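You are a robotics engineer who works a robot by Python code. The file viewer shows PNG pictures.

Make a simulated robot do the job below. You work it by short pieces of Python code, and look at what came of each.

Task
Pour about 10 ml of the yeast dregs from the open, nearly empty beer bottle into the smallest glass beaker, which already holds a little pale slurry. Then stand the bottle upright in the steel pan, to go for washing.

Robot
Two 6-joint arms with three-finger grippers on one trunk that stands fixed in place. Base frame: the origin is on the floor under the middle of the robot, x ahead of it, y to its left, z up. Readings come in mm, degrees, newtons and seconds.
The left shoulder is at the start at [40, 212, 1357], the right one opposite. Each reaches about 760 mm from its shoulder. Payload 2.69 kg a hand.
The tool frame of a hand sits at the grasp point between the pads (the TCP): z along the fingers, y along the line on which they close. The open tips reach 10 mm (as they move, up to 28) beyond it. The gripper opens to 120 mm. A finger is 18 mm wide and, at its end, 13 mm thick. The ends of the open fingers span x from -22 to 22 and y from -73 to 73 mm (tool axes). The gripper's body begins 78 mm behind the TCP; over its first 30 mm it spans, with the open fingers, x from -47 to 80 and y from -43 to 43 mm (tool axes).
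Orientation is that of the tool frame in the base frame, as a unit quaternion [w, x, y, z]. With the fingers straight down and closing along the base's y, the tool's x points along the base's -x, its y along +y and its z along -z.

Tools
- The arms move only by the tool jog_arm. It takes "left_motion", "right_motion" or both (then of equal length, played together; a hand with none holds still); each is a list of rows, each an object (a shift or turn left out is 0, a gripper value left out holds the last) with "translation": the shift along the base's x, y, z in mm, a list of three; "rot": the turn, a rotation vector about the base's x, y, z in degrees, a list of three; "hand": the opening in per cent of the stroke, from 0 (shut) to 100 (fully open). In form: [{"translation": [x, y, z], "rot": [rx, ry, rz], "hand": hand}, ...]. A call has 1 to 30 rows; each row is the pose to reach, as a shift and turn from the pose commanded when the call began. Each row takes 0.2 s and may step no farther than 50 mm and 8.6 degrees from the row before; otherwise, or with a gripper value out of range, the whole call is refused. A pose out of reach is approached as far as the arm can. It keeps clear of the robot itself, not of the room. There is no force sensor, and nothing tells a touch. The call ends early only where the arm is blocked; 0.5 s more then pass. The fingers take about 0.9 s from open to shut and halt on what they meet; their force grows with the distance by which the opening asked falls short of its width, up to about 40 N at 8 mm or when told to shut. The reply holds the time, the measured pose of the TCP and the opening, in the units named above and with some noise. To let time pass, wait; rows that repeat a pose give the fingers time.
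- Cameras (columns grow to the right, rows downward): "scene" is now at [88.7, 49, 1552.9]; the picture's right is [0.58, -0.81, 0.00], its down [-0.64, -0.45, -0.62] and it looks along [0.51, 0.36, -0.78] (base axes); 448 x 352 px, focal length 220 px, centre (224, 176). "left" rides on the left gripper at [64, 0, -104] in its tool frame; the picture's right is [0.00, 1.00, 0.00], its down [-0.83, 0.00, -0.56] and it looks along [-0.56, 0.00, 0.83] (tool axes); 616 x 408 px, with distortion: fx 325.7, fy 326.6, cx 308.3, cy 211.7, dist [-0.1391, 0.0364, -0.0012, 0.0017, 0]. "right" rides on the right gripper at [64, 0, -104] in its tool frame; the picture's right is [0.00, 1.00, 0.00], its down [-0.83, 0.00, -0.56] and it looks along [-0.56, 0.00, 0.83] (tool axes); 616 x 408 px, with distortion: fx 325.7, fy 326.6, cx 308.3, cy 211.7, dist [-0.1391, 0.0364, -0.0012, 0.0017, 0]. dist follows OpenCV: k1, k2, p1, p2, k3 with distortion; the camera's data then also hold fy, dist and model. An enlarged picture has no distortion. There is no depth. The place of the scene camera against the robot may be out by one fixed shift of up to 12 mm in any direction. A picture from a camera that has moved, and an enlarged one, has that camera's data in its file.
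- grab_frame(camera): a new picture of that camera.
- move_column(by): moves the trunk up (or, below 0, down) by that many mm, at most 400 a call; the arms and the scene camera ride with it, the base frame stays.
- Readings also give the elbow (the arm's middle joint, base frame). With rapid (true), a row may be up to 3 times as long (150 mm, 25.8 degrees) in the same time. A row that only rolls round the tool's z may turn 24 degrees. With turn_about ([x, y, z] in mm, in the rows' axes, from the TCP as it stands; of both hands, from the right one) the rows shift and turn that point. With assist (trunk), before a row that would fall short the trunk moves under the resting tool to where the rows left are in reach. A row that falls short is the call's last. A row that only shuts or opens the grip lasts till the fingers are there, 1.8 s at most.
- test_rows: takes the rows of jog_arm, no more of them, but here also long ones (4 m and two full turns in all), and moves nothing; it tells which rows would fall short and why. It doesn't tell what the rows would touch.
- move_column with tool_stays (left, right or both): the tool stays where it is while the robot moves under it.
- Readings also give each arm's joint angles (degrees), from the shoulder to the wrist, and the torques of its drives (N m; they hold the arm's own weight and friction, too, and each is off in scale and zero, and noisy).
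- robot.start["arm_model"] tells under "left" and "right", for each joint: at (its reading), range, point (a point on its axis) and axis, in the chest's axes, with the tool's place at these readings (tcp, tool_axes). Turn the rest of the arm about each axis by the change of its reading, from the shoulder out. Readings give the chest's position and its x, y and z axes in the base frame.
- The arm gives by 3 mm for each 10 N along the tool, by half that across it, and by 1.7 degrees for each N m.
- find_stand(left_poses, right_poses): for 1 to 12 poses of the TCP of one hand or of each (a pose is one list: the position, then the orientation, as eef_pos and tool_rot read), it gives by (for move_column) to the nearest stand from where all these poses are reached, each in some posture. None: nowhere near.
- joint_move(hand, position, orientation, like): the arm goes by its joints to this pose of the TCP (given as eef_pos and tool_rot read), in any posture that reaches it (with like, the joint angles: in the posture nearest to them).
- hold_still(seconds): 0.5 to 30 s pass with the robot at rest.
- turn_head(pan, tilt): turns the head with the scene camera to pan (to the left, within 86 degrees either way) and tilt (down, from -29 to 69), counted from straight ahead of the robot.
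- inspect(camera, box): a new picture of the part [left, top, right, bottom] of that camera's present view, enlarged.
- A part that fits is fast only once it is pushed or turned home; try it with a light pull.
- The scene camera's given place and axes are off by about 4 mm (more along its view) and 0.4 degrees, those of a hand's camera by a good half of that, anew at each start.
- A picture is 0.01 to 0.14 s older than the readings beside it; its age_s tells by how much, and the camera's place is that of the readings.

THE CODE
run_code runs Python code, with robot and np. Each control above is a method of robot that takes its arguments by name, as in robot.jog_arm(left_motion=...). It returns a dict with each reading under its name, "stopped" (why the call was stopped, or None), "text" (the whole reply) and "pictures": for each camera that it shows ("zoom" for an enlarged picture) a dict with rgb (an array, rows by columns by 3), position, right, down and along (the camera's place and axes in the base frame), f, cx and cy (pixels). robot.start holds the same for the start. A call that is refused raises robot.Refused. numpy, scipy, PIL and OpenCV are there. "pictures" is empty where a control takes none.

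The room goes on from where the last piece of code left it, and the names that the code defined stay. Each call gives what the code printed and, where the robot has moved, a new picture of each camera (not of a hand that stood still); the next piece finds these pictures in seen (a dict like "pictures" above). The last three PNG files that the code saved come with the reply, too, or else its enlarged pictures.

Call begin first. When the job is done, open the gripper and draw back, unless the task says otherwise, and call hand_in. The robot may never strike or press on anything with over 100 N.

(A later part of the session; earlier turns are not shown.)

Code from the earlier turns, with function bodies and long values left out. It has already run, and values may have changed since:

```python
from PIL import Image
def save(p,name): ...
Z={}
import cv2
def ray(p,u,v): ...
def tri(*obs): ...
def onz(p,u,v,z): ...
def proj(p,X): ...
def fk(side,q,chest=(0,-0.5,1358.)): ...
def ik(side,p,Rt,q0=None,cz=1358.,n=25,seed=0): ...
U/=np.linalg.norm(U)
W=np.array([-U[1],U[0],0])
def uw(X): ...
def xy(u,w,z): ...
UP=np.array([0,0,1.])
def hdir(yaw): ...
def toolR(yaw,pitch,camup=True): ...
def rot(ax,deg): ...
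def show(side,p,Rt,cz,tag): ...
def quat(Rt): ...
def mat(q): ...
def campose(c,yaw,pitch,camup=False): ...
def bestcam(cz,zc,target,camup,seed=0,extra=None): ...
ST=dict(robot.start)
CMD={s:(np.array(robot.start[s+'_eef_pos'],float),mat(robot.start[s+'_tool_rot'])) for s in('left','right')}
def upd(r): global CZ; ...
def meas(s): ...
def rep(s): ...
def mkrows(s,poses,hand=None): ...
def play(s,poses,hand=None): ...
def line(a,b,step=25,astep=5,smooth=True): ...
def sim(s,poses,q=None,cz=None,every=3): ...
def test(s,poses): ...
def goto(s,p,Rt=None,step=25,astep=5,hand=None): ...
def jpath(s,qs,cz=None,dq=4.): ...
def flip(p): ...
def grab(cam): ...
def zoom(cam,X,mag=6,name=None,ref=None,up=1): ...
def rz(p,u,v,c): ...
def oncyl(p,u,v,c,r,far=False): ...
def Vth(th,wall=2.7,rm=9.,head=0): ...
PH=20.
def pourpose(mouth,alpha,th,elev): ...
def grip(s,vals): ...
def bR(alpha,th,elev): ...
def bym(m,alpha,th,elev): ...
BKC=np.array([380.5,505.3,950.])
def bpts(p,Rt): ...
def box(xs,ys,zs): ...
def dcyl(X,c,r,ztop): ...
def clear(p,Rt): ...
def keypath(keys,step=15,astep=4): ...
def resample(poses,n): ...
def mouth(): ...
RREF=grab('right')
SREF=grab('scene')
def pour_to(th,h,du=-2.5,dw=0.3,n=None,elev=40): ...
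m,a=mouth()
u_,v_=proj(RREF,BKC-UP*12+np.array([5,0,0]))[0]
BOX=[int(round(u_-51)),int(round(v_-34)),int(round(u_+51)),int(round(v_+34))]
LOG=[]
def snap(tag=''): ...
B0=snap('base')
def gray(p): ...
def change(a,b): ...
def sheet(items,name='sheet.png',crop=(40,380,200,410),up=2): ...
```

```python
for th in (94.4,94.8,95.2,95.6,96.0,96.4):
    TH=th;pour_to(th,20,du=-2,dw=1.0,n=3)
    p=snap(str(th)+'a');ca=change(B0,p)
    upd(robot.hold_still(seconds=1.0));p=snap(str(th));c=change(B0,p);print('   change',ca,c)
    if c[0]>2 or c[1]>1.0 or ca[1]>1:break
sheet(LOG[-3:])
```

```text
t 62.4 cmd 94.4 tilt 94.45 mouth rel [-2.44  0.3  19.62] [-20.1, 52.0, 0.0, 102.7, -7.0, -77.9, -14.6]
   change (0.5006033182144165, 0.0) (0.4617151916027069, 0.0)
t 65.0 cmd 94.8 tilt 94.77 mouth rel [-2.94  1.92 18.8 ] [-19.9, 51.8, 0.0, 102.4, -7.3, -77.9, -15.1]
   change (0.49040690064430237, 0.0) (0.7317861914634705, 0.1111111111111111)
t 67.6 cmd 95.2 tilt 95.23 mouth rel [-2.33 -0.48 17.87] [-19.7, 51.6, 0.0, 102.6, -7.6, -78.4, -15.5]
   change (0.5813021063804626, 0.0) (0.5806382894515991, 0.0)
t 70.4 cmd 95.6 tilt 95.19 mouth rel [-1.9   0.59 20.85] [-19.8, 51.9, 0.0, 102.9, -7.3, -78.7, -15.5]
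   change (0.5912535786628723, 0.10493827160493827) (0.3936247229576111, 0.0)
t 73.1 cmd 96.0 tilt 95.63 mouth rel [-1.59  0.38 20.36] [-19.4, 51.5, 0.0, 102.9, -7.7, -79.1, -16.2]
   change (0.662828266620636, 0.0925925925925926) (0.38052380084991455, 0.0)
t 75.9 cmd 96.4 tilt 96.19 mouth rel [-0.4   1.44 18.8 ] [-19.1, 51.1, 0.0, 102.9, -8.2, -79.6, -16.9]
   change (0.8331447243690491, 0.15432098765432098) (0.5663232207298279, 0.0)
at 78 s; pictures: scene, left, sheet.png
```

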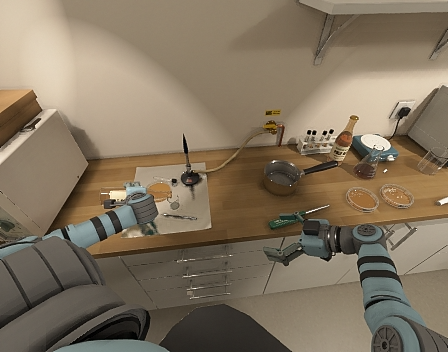

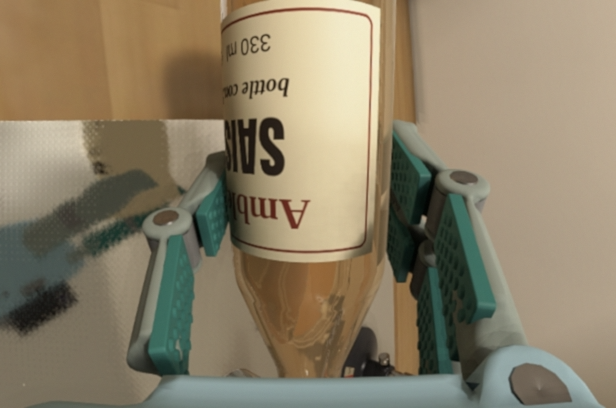

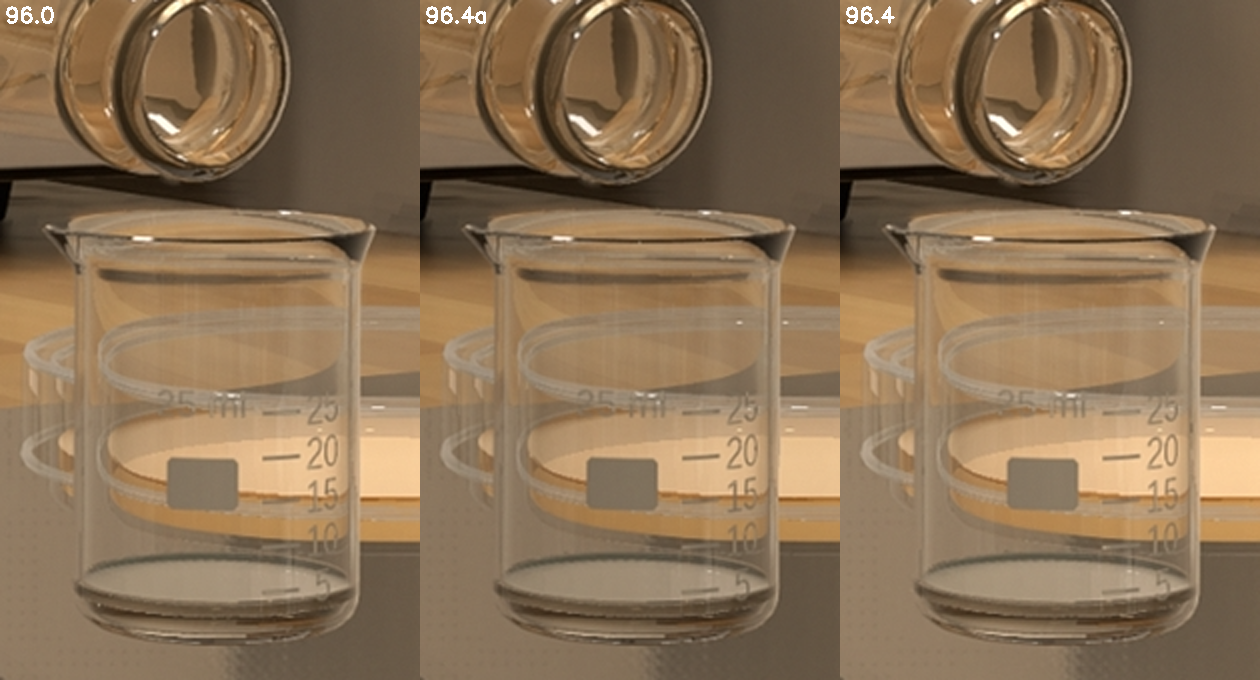

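```python
zoom('right',BKC+UP*5-U*30,4,'r2',RREF,2);zoom('scene',BKC+UP*10-U*20,6,'s1',SREF,2)
p=robot.inspect(camera='left',box=[200,230,420,380])['pictures']['zoom'];Image.fromarray(p['rgb']).resize((1232,822),Image.BICUBIC).save('l.png')
```

```text
at 78 s; pictures: r2.png, s1.png, l.png
```

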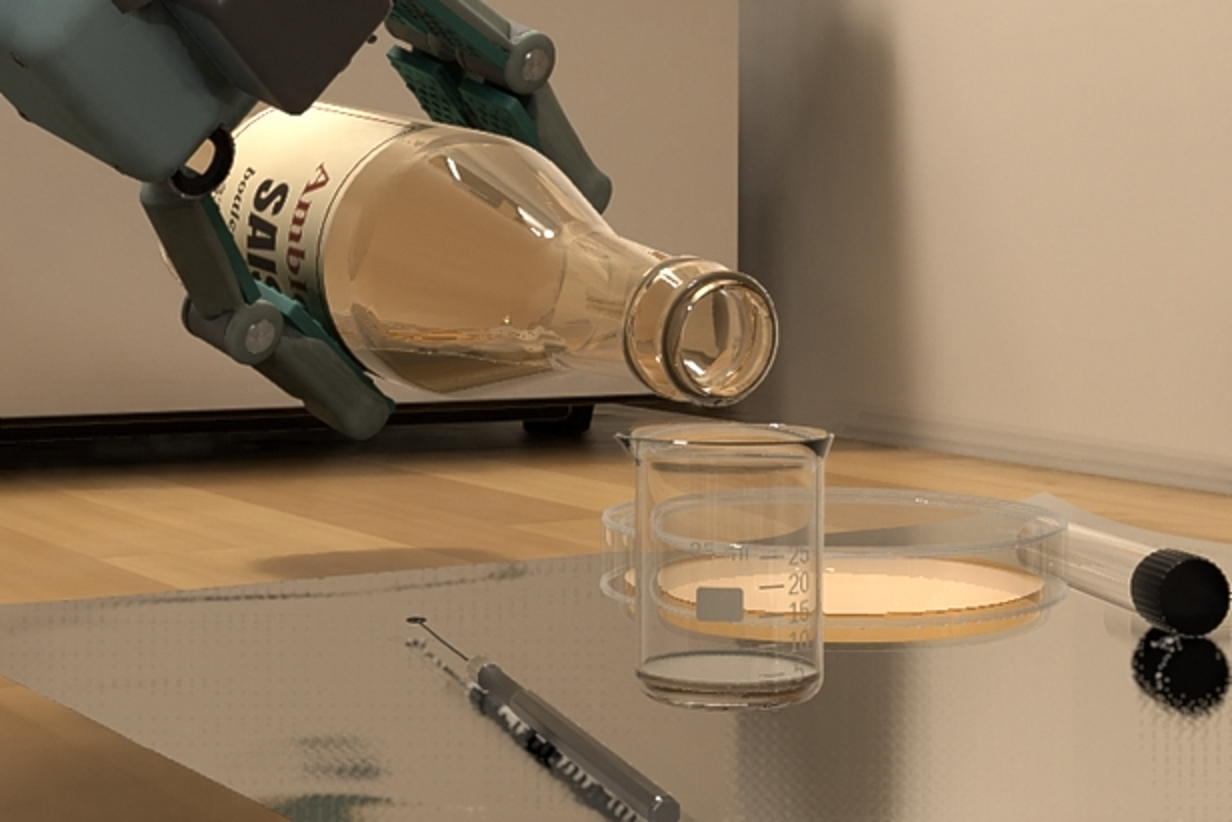

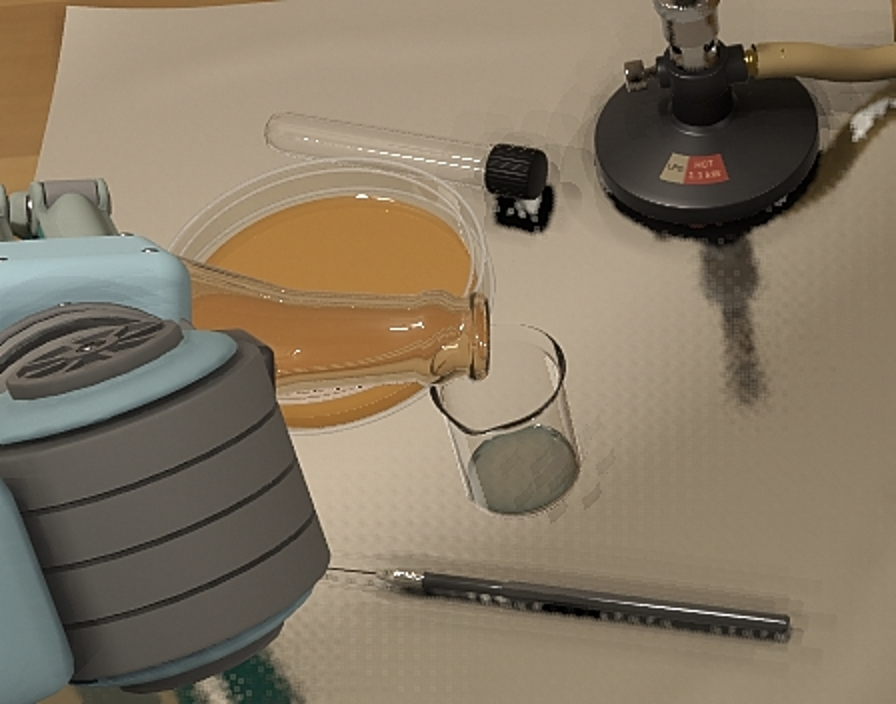

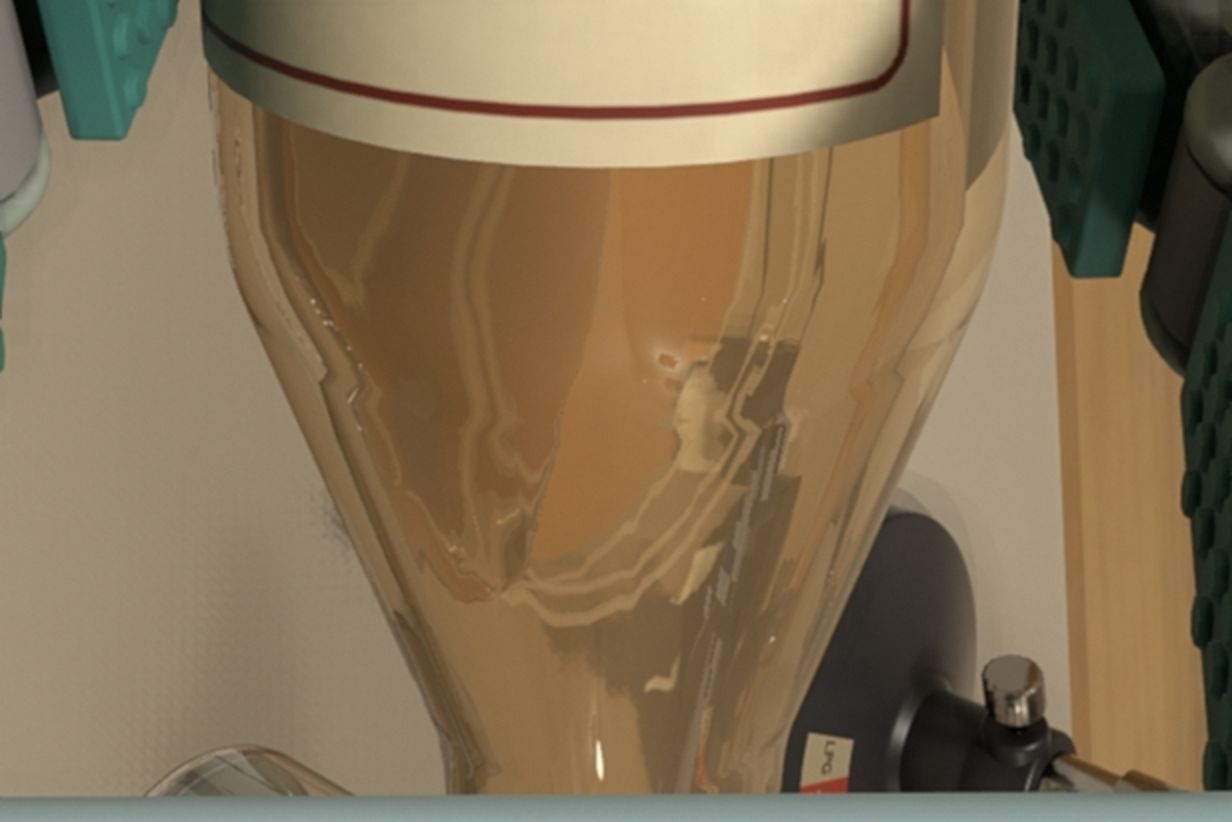

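```python
for th in (96.9,97.4,97.9,98.4,98.9,99.4):
    TH=th;pour_to(th,20,du=-2,dw=0.8,n=3)
    p=snap(str(th)+'a');ca=change(B0,p)
    upd(robot.hold_still(seconds=1.0));p=snap(str(th));c=change(B0,p);print('   change',ca,c)
    if c[0]>2 or c[1]>1.0 or ca[1]>1:break
p=robot.inspect(camera='left',box=[200,230,420,380])['pictures']['zoom'];Image.fromarray(p['rgb']).save('l.png')
sheet(LOG[-3:])
```

```text
t 78.3 cmd 96.9 tilt 96.58 mouth rel [-1.93  0.5  20.61] [-19.0, 51.1, 0.0, 103.0, -8.5, -79.9, -17.2]
   change (0.4042741358280182, 0.0) (0.8107554912567139, 0.0925925925925926)
t 81.0 cmd 97.4 tilt 97.06 mouth rel [-1.1   1.36 21.11] [-18.7, 51.0, 0.0, 103.1, -8.6, -80.5, -17.9]
   change (0.6333363056182861, 0.33333333333333337) (31.86520767211914, 4.654320987654321)
at 84 s; pictures: scene, l.png, sheet.png
```

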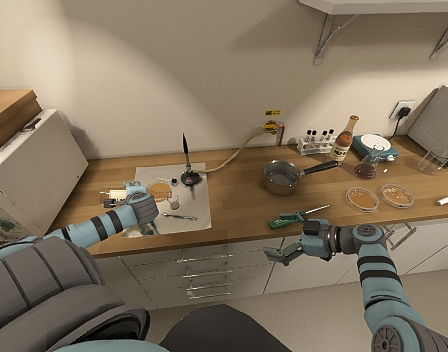

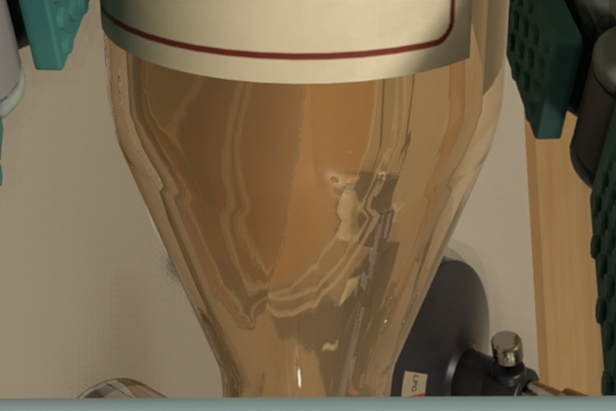

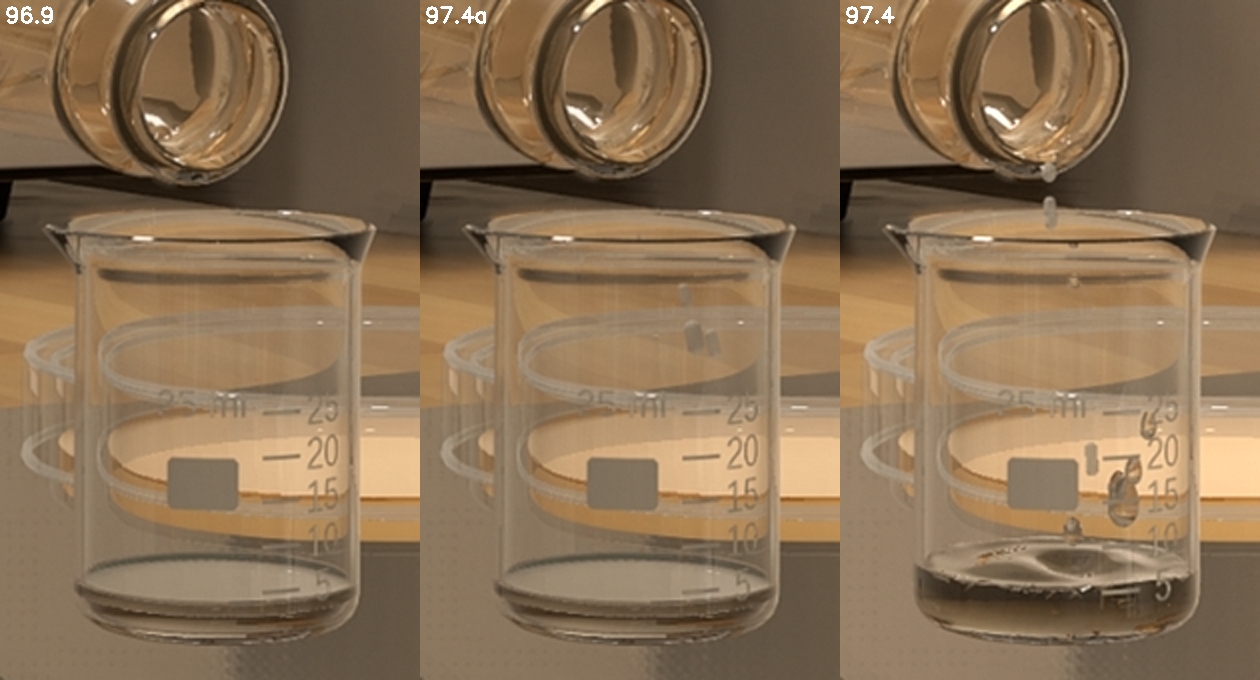

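```python
p=snap('h0');print(LOG[-1][1])
upd(robot.hold_still(seconds=0.5));p=snap('h1');print(ST['clock'])
sheet(LOG[-3:])
```

```text
None
85.2
at 86 s; pictures: scene, sheet.png
```

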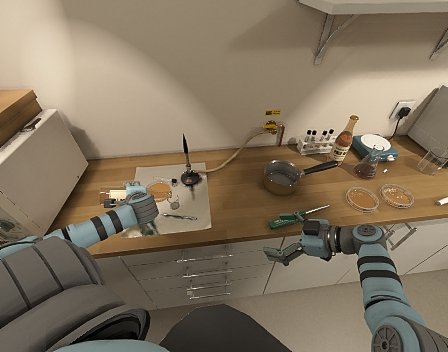

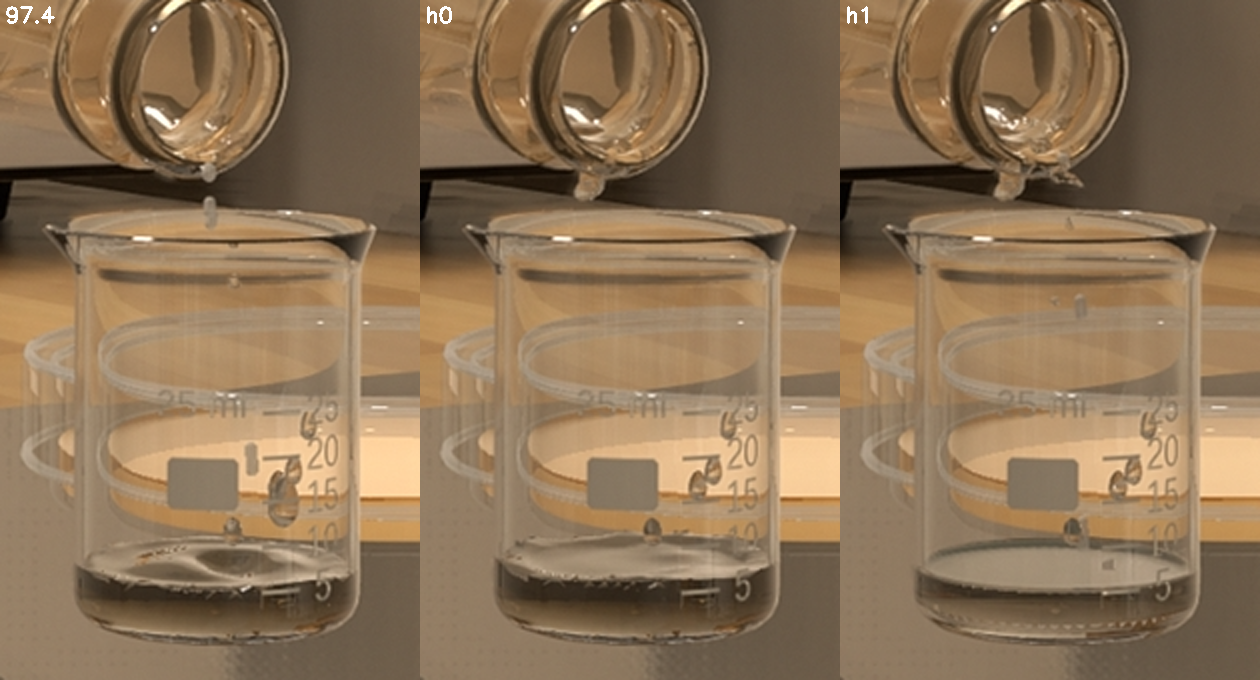

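```python
def stepw(th,waits=(0.6,1.0,1.5),h=19.5,du=-2):
    global TH
    TH=th;pour_to(th,h,du=du,dw=0.8,n=3)
    for w in waits:
        upd(robot.hold_still(seconds=w));snap(f'{th} t{ST["clock"]}')
    sheet(LOG[-3:])
stepw(97.8)
```

```text
t 89.8 cmd 97.8 tilt 97.44 mouth rel [-1.78  0.24 20.28] [-18.8, 51.0, 0.0, 103.2, -8.9, -80.8, -18.1]
at 94 s; pictures: scene, sheet.png
```

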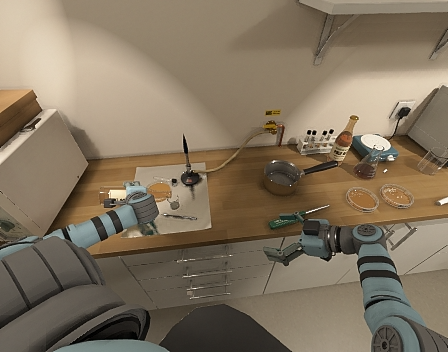

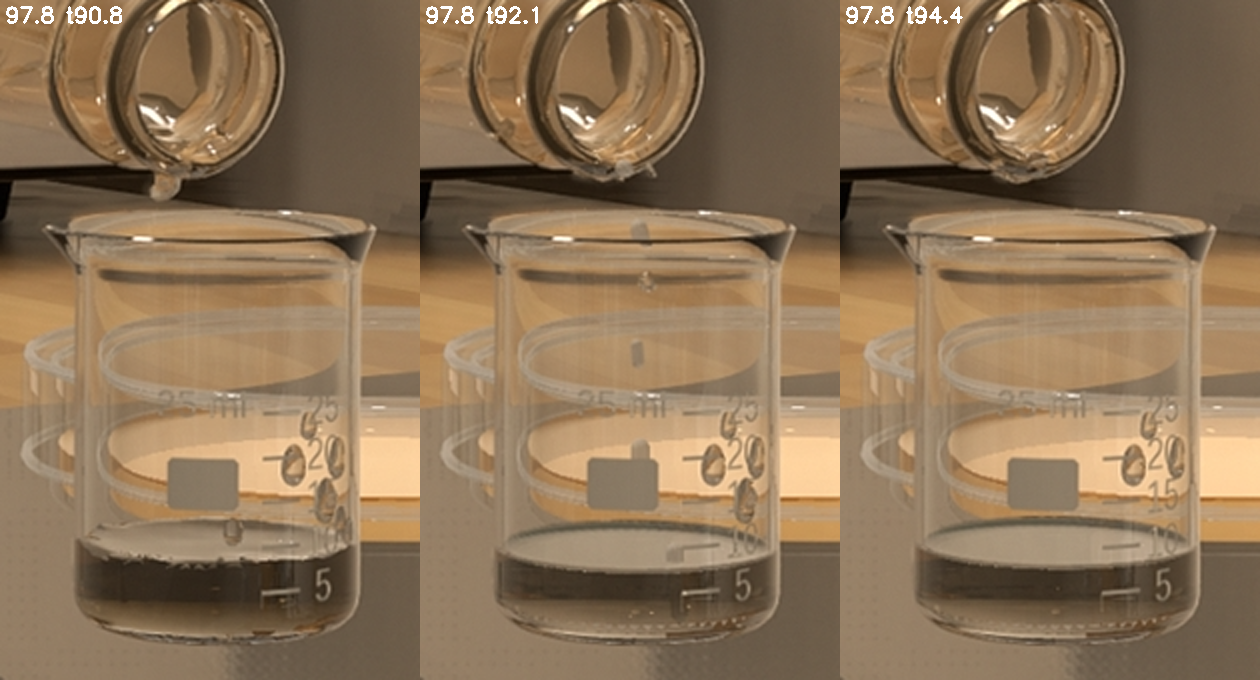

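```python
stepw(98.2,(0.6,1.5,2.0))
```

```text
t 95.1 cmd 98.2 tilt 97.84 mouth rel [-1.86 -0.03 18.96] [-18.5, 50.6, 0.0, 103.4, -9.3, -81.3, -18.7]
at 100 s; pictures: scene, sheet.png
```

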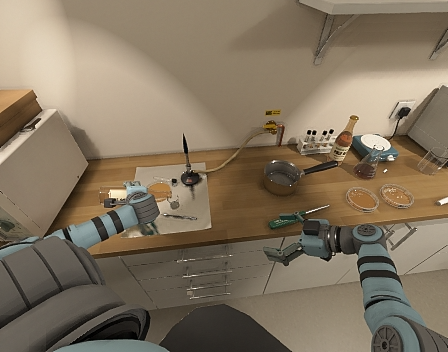

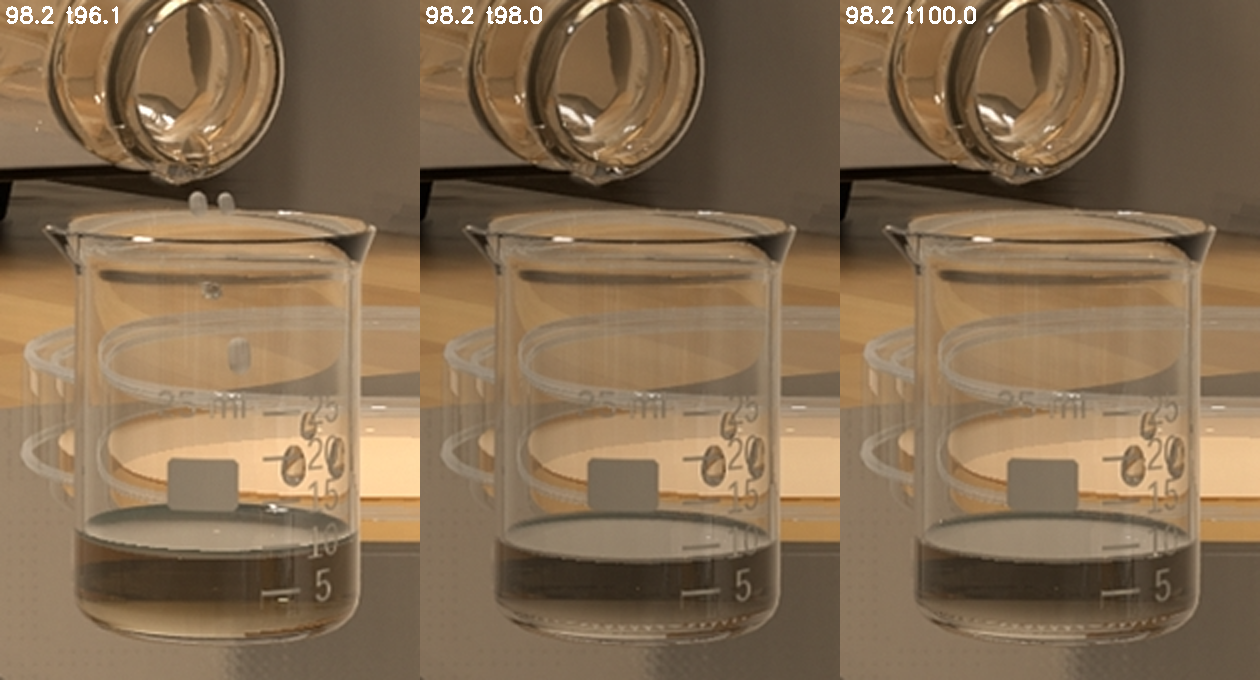

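```python
stepw(98.9,(0.6,1.5,2.0),du=-1.5)
```

```text
t 100.9 cmd 98.9 tilt 98.75 mouth rel [-1.98 -0.99 19.53] [-17.7, 49.9, 0.0, 103.2, -10.2, -82.0, -20.1]
at 105 s; pictures: scene, sheet.png
```

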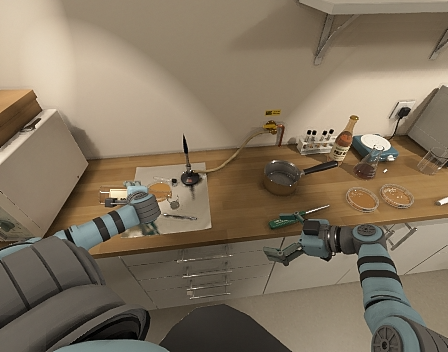

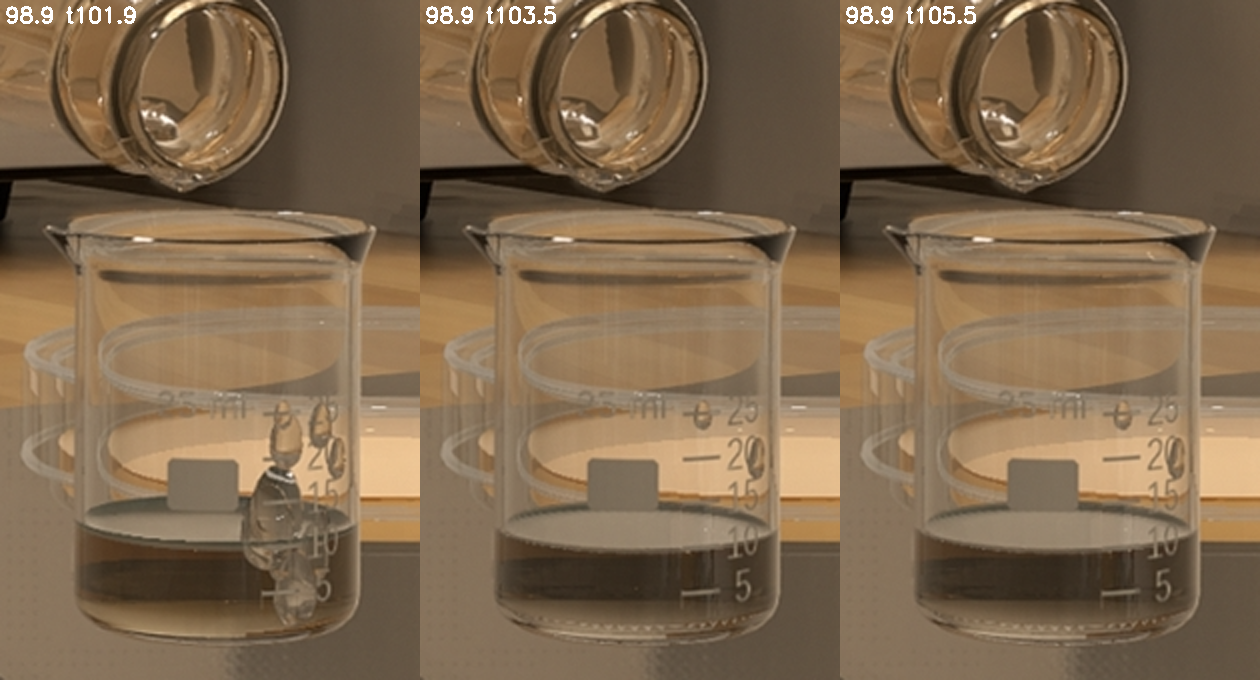

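```python
stepw(99.7,(0.6,1.5,2.0),du=-2)
```

```text
t 106.4 cmd 99.7 tilt 99.71 mouth rel [-3.22  0.31 18.87] [-17.5, 49.8, 0.0, 103.2, -10.6, -82.6, -20.8]
at 111 s; pictures: scene, sheet.png
```

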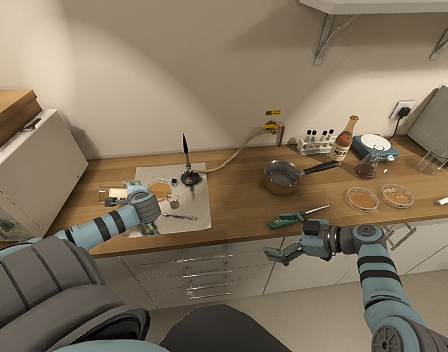

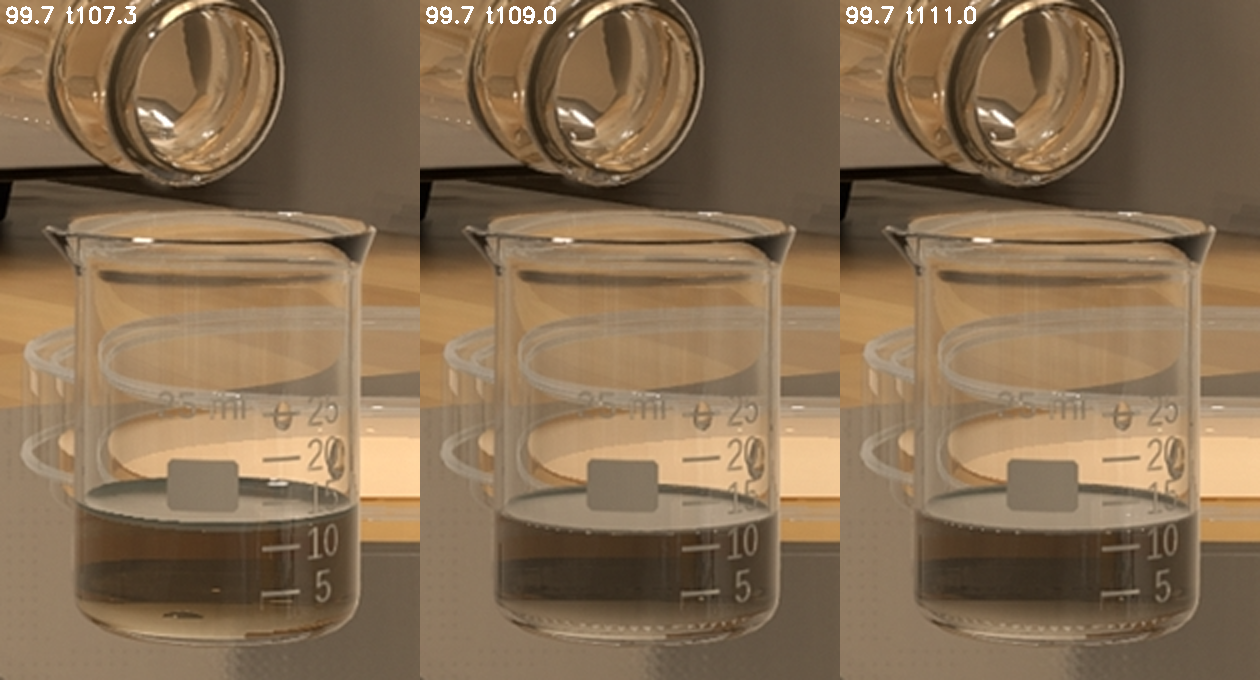

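```python
stepw(100.4,(0.6,1.5,2.0),du=-2)
```

```text
t 112.1 cmd 100.4 tilt 100.15 mouth rel [-1.   1.5 20.2] [-17.1, 49.5, 0.0, 103.4, -11.0, -83.2, -21.7]
at 117 s; pictures: scene, sheet.png
```

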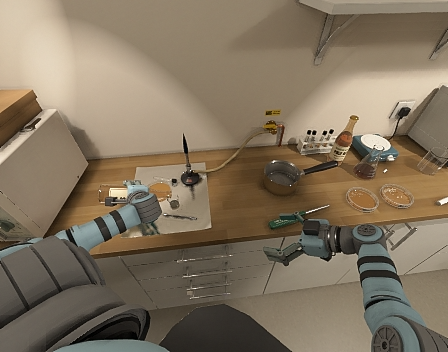

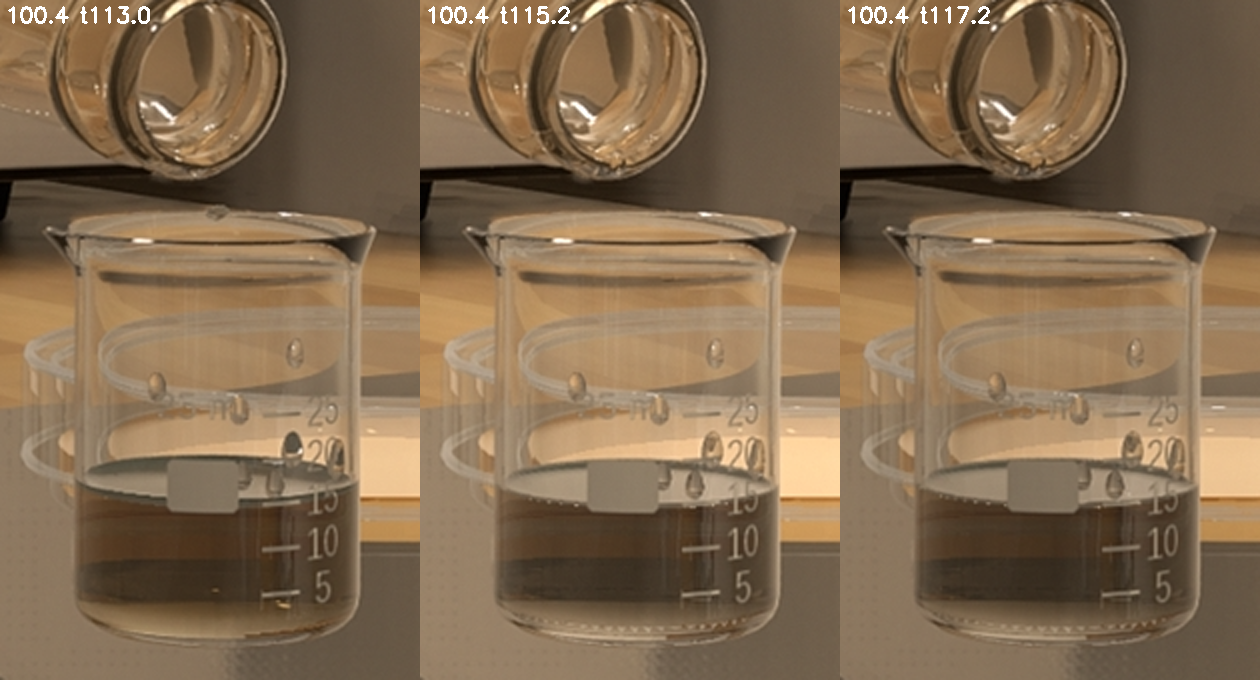

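```python
pour_to(96,21,du=-1,dw=0.8,n=6);snap('96')
pour_to(90,28,du=0,dw=0.8,n=8)
upd(robot.hold_still(seconds=2));snap('90')
pour_to(80,60,du=2,dw=0.8,n=12)
upd(robot.hold_still(seconds=3));p=snap('80')
sheet(LOG[-3:])
Image.fromarray(np.hstack([cv2.resize(q['rgb'][220:380,225:395],None,fx=4,fy=4,interpolation=cv2.INTER_CUBIC) for q in (B0,p)])).save('lv.png')
zoom('right',BKC+UP*20-U*20,3.2,'r2',RREF,2);
```

```text
t 118.6 cmd 96 tilt 95.94 mouth rel [-1.12  1.11 20.74] [-19.1, 51.4, 0.0, 103.2, -7.8, -79.9, -16.8]
t 121.2 cmd 90 tilt 89.88 mouth rel [ 1.97  1.57 28.38] [-22.2, 55.0, 0.0, 103.3, -3.1, -75.1, -9.5]
t 126.2 cmd 80 tilt 79.79 mouth rel [ 3.24  0.68 59.55] [-32.1, 67.4, 0.0, 106.7, 5.4, -66.9, 9.2]
at 130 s; pictures: scene, left, sheet.png, lv.png, r2.png
```

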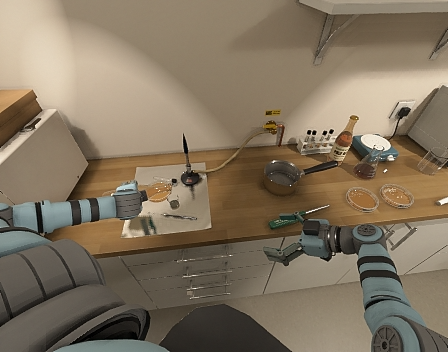

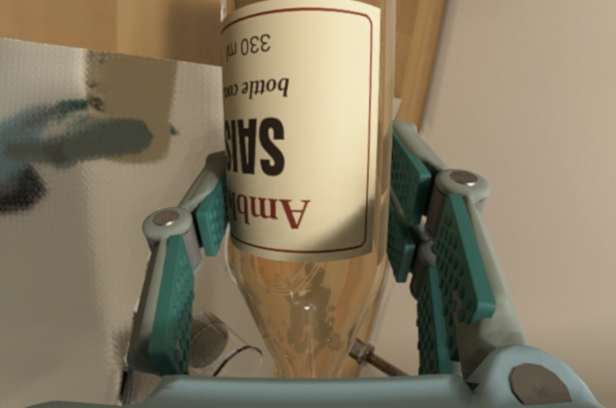

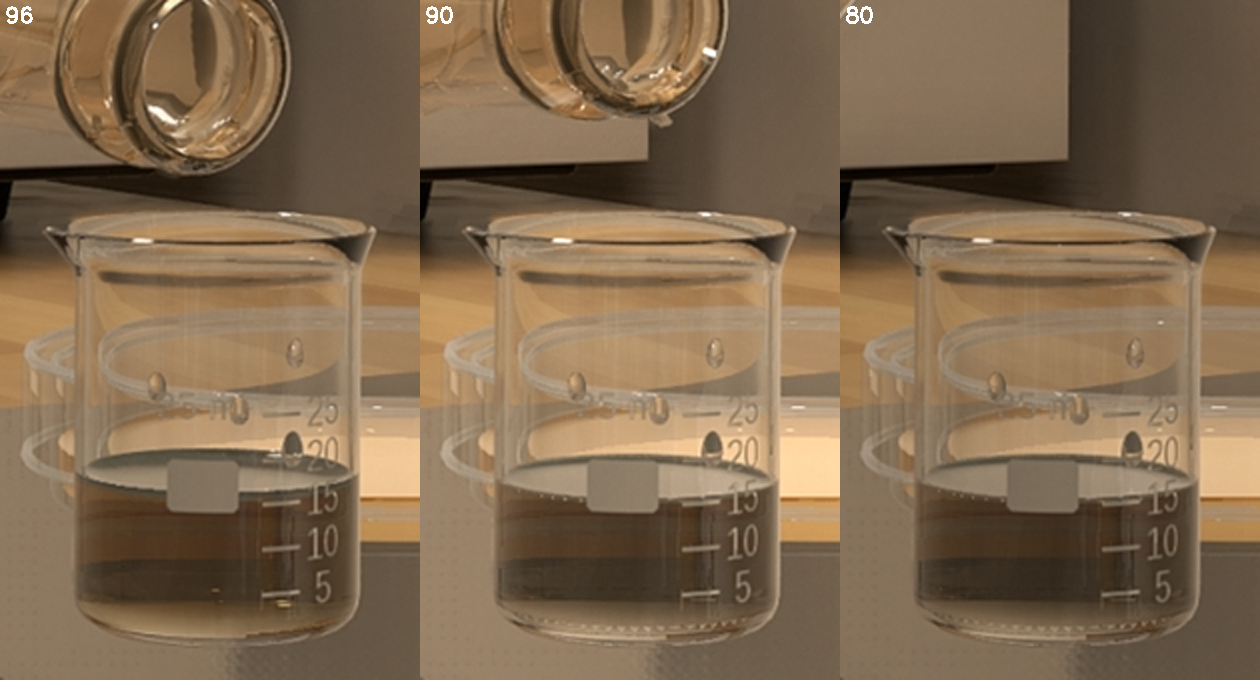

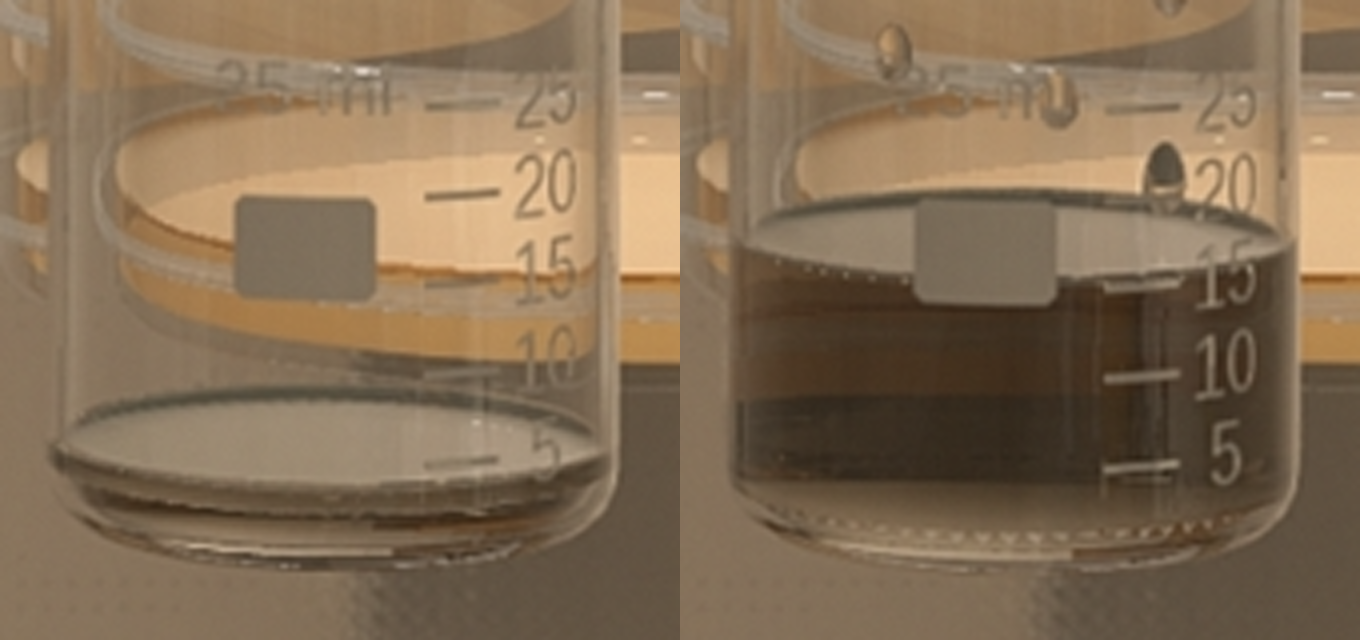

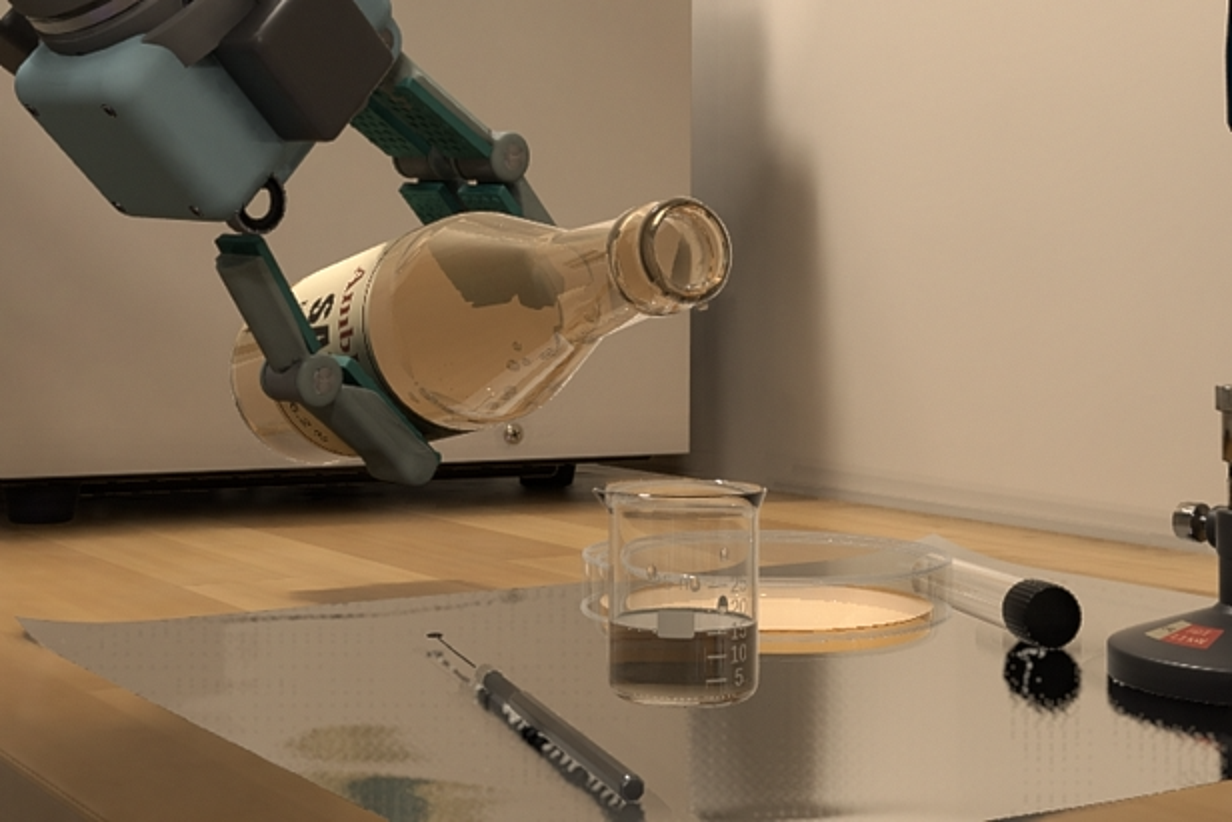

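```python
print('pan hands',tri((Z['lbo'],203,328),(Z['rp0'],634/2,315/2)))
print('pan scene z966',onz(Z['b'],222,197,966),'left z966',onz(Z['lbo'],203,328,966))
PAN=np.array([718,253,900.])
for cz in(1356,1300,1256,1200):
    for yaw in(5,15,25):
        Rt=toolR(yaw,PH,False);p=PAN+UP*100-hdir(yaw)*4
        q,e=ik('left',p,Rt,[43,1,0,54,-23,-23,25],cz);q2,e2=ik('left',p+UP*100,Rt,q,cz);pts=fk('left',q,(0,-.5,cz))[2]
        print(cz,yaw,q.round(),'e%.0f'%e,q2.round(),'e%.0f'%e2,'wr',uw(pts[5]).round(),'el',uw(pts[3]).round())
RAW=campose(xy(480,290,1130),62,45)
pr=line(CMD['right'],RAW,25,5);sim('right',pr,every=4);print(robot.test_rows(right_motion=mkrows('right',pr))['text'])
```

```text
pan hands (array([724.99, 247.61, 966.55]), array([3.71, 3.71]))
pan scene z966 [718.75 257.84 966.  ] left z966 [720.59 249.66 966.  ]
1356 5 [  54.    2.    0.   12. -150.   -4.  152.] e11 [ 68.   3.   0.   2. -92.  -2.  94.] e31 wr [ 188.  518. 1082.] el [  49.  365. 1205.]
1356 15 [  54.   -1.    0.   12. -101.  -15.  106.] e16 [ 47.  -2.   0.  49. -32. -31.  33.] e0 wr [ 213.  495. 1085.] el [  63.  353. 1207.]
1356 25 [ 55.  -4.   0.  12. -93. -26. 101.] e28 [ 53.  -5.   0.  38. -56. -35.  58.] e0 wr [ 236.  476. 1091.] el [  75.  342. 1210.]
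1300 5 [ 47.   3.   0.  40.  -8. -16.  10.] e0 [ 47.   3.   0.  62.  -3. -40.   5.] e0 wr [ 195.  524. 1075.] el [  34.  351. 1119.]
1300 15 [ 49.  -1.   0.  34. -49. -21.  52.] e0 [ 49.  -2.   0.  59. -24. -41.  23.] e0 wr [ 225.  503. 1075.] el [  55.  342. 1130.]
1300 25 [ 60.  -5.   0.  12. -84. -28.  91.] e3 [ 53.  -6.   0.  51. -44. -44.  42.] e0 wr [ 255.  486. 1077.] el [  86.  347. 1177.]
1256 5 [ 45.   3.   0.  53.  -4. -28.   7.] e0 [ 50.   3.   0.  67.  -2. -47.   4.] e0 wr [ 195.  524. 1075.] el [  30.  349. 1070.]
1256 15 [ 47.  -2.   0.  49. -32. -31.  33.] e0 [ 52.  -2.   0.  64. -21. -48.  19.] e0 wr [ 225.  503. 1075.] el [  51.  337. 1077.]
1256 25 [ 53.  -5.   0.  38. -56. -35.  58.] e0 [ 55.  -6.   0.  56. -40. -50.  35.] e0 wr [ 258.  487. 1075.] el [  75.  333. 1101.]
1200 5 [ 47.   3.   0.  62.  -3. -40.   5.] e0 [ 56.   3.   0.  70.  -2. -56.   4.] e0 wr [ 195.  524. 1075.] el [  34.  354. 1022.]
1200 15 [ 49.  -2.   0.  59. -24. -41.  23.] e0 [ 57.  -2.   0.  67. -19. -56.  16.] e0 wr [ 225.  503. 1075.] el [  55.  340. 1028.]
1200 25 [ 53.  -6.   0.  51. -44. -44.  42.] e0 [ 60.  -6.   0.  60. -36. -57.  30.] e0 wr [ 258.  487. 1075.] el [  77.  332. 1046.]
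0 [ 51. -18.   0.  23.  49. -77. -99.] e0.0 tcp [ 223.  415. 1002.] wr [ 379.  309. 1116.] el [ 279.  107. 1203.]
4 [ 45. -16.   0.  43.  45. -82. -85.] e0.0 tcp [ 271.  413. 1024.] wr [ 406.  290. 1147.] el [ 278.   89. 1177.]
8 [ 47. -11.   0.  55.  40. -84. -68.] e0.0 tcp [ 355.  408. 1061.] wr [ 449.  266. 1201.] el [ 302.   77. 1179.]
12 [ 52.  -7.   0.  55.  35. -83. -57.] e0.0 tcp [ 427.  405. 1093.] wr [ 482.  256. 1246.] el [ 329.   76. 1200.]
15 [ 54.  -6.   0.  54.  34. -83. -55.] e0.0 tcp [ 446.  404. 1102.] wr [ 491.  255. 1258.] el [ 336.   77. 1208.]
every row is in reach
at 130 s; pictures: scene
```

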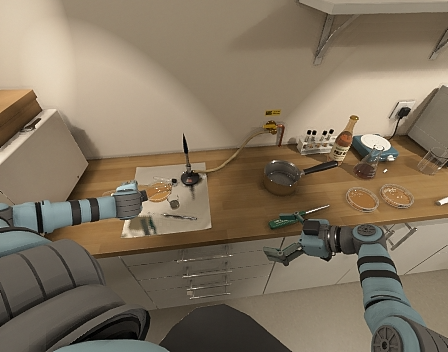

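```python
keys=[bym(BKC+UP*80,0,76,37),(xy(-160,600,1065),bR(0,68,25)),(xy(-50,590,1080),bR(-5,45,8)),(xy(90,595,1085),bR(-10,8,0)),(xy(130,600,1095),bR(-15,0,0))]
path=keypath(keys);print(len(path))
cs=[clear(*k) for k in path];print({a:round(min(c[a] for c in cs)) for a in cs[0]})
t=robot.test_rows(left_motion=mkrows('left',path[::-1][::2][::-1]))['text'];print(t)
assert 'every row' in t and min(c['bk'] for c in cs)>25
h=len(path)//2
play('left',resample(path[:h],30));play('left',resample(path[h:],30));rep('left')
upd(robot.hold_still(seconds=1));p=snap('after')
Image.fromarray(p['rgb']).resize((1232,822),Image.BICUBIC).save('b1.png')
zoom('scene',BKC-UP*30,6,'s1',SREF,2)
play('right',pr);rep('right')
```

```text
29
{'bk': 41, 'bkH': 63, 'fl': 128, 'zB': 44, 'zH': 43}
every row is in reach
left t 141.8 pos [ 514.4  334.3 1096.2] uw [ 129.09  599.75 1096.2 ] err [-0.82  0.46  1.2 ] rerr [0.13 0.19 0.08] grip 59.6 q [9.6, 4.0, 0.0, 111.4, -30.8, -59.6, 31.7] cz 1356.1
right t 146.5 pos [ 600.3  -29.2 1101.6] uw [ 446.29  402.54 1101.6 ] err [-0.33 -1.32 -0.12] rerr [ 0.04 -0.09 -0.01] grip 120.1 q [54.0, -5.7, 0.0, 54.3, 34.0, -82.7, -54.7] cz 1356.1
at 146 s; pictures: scene, right, left, b1.png, s1.png
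```

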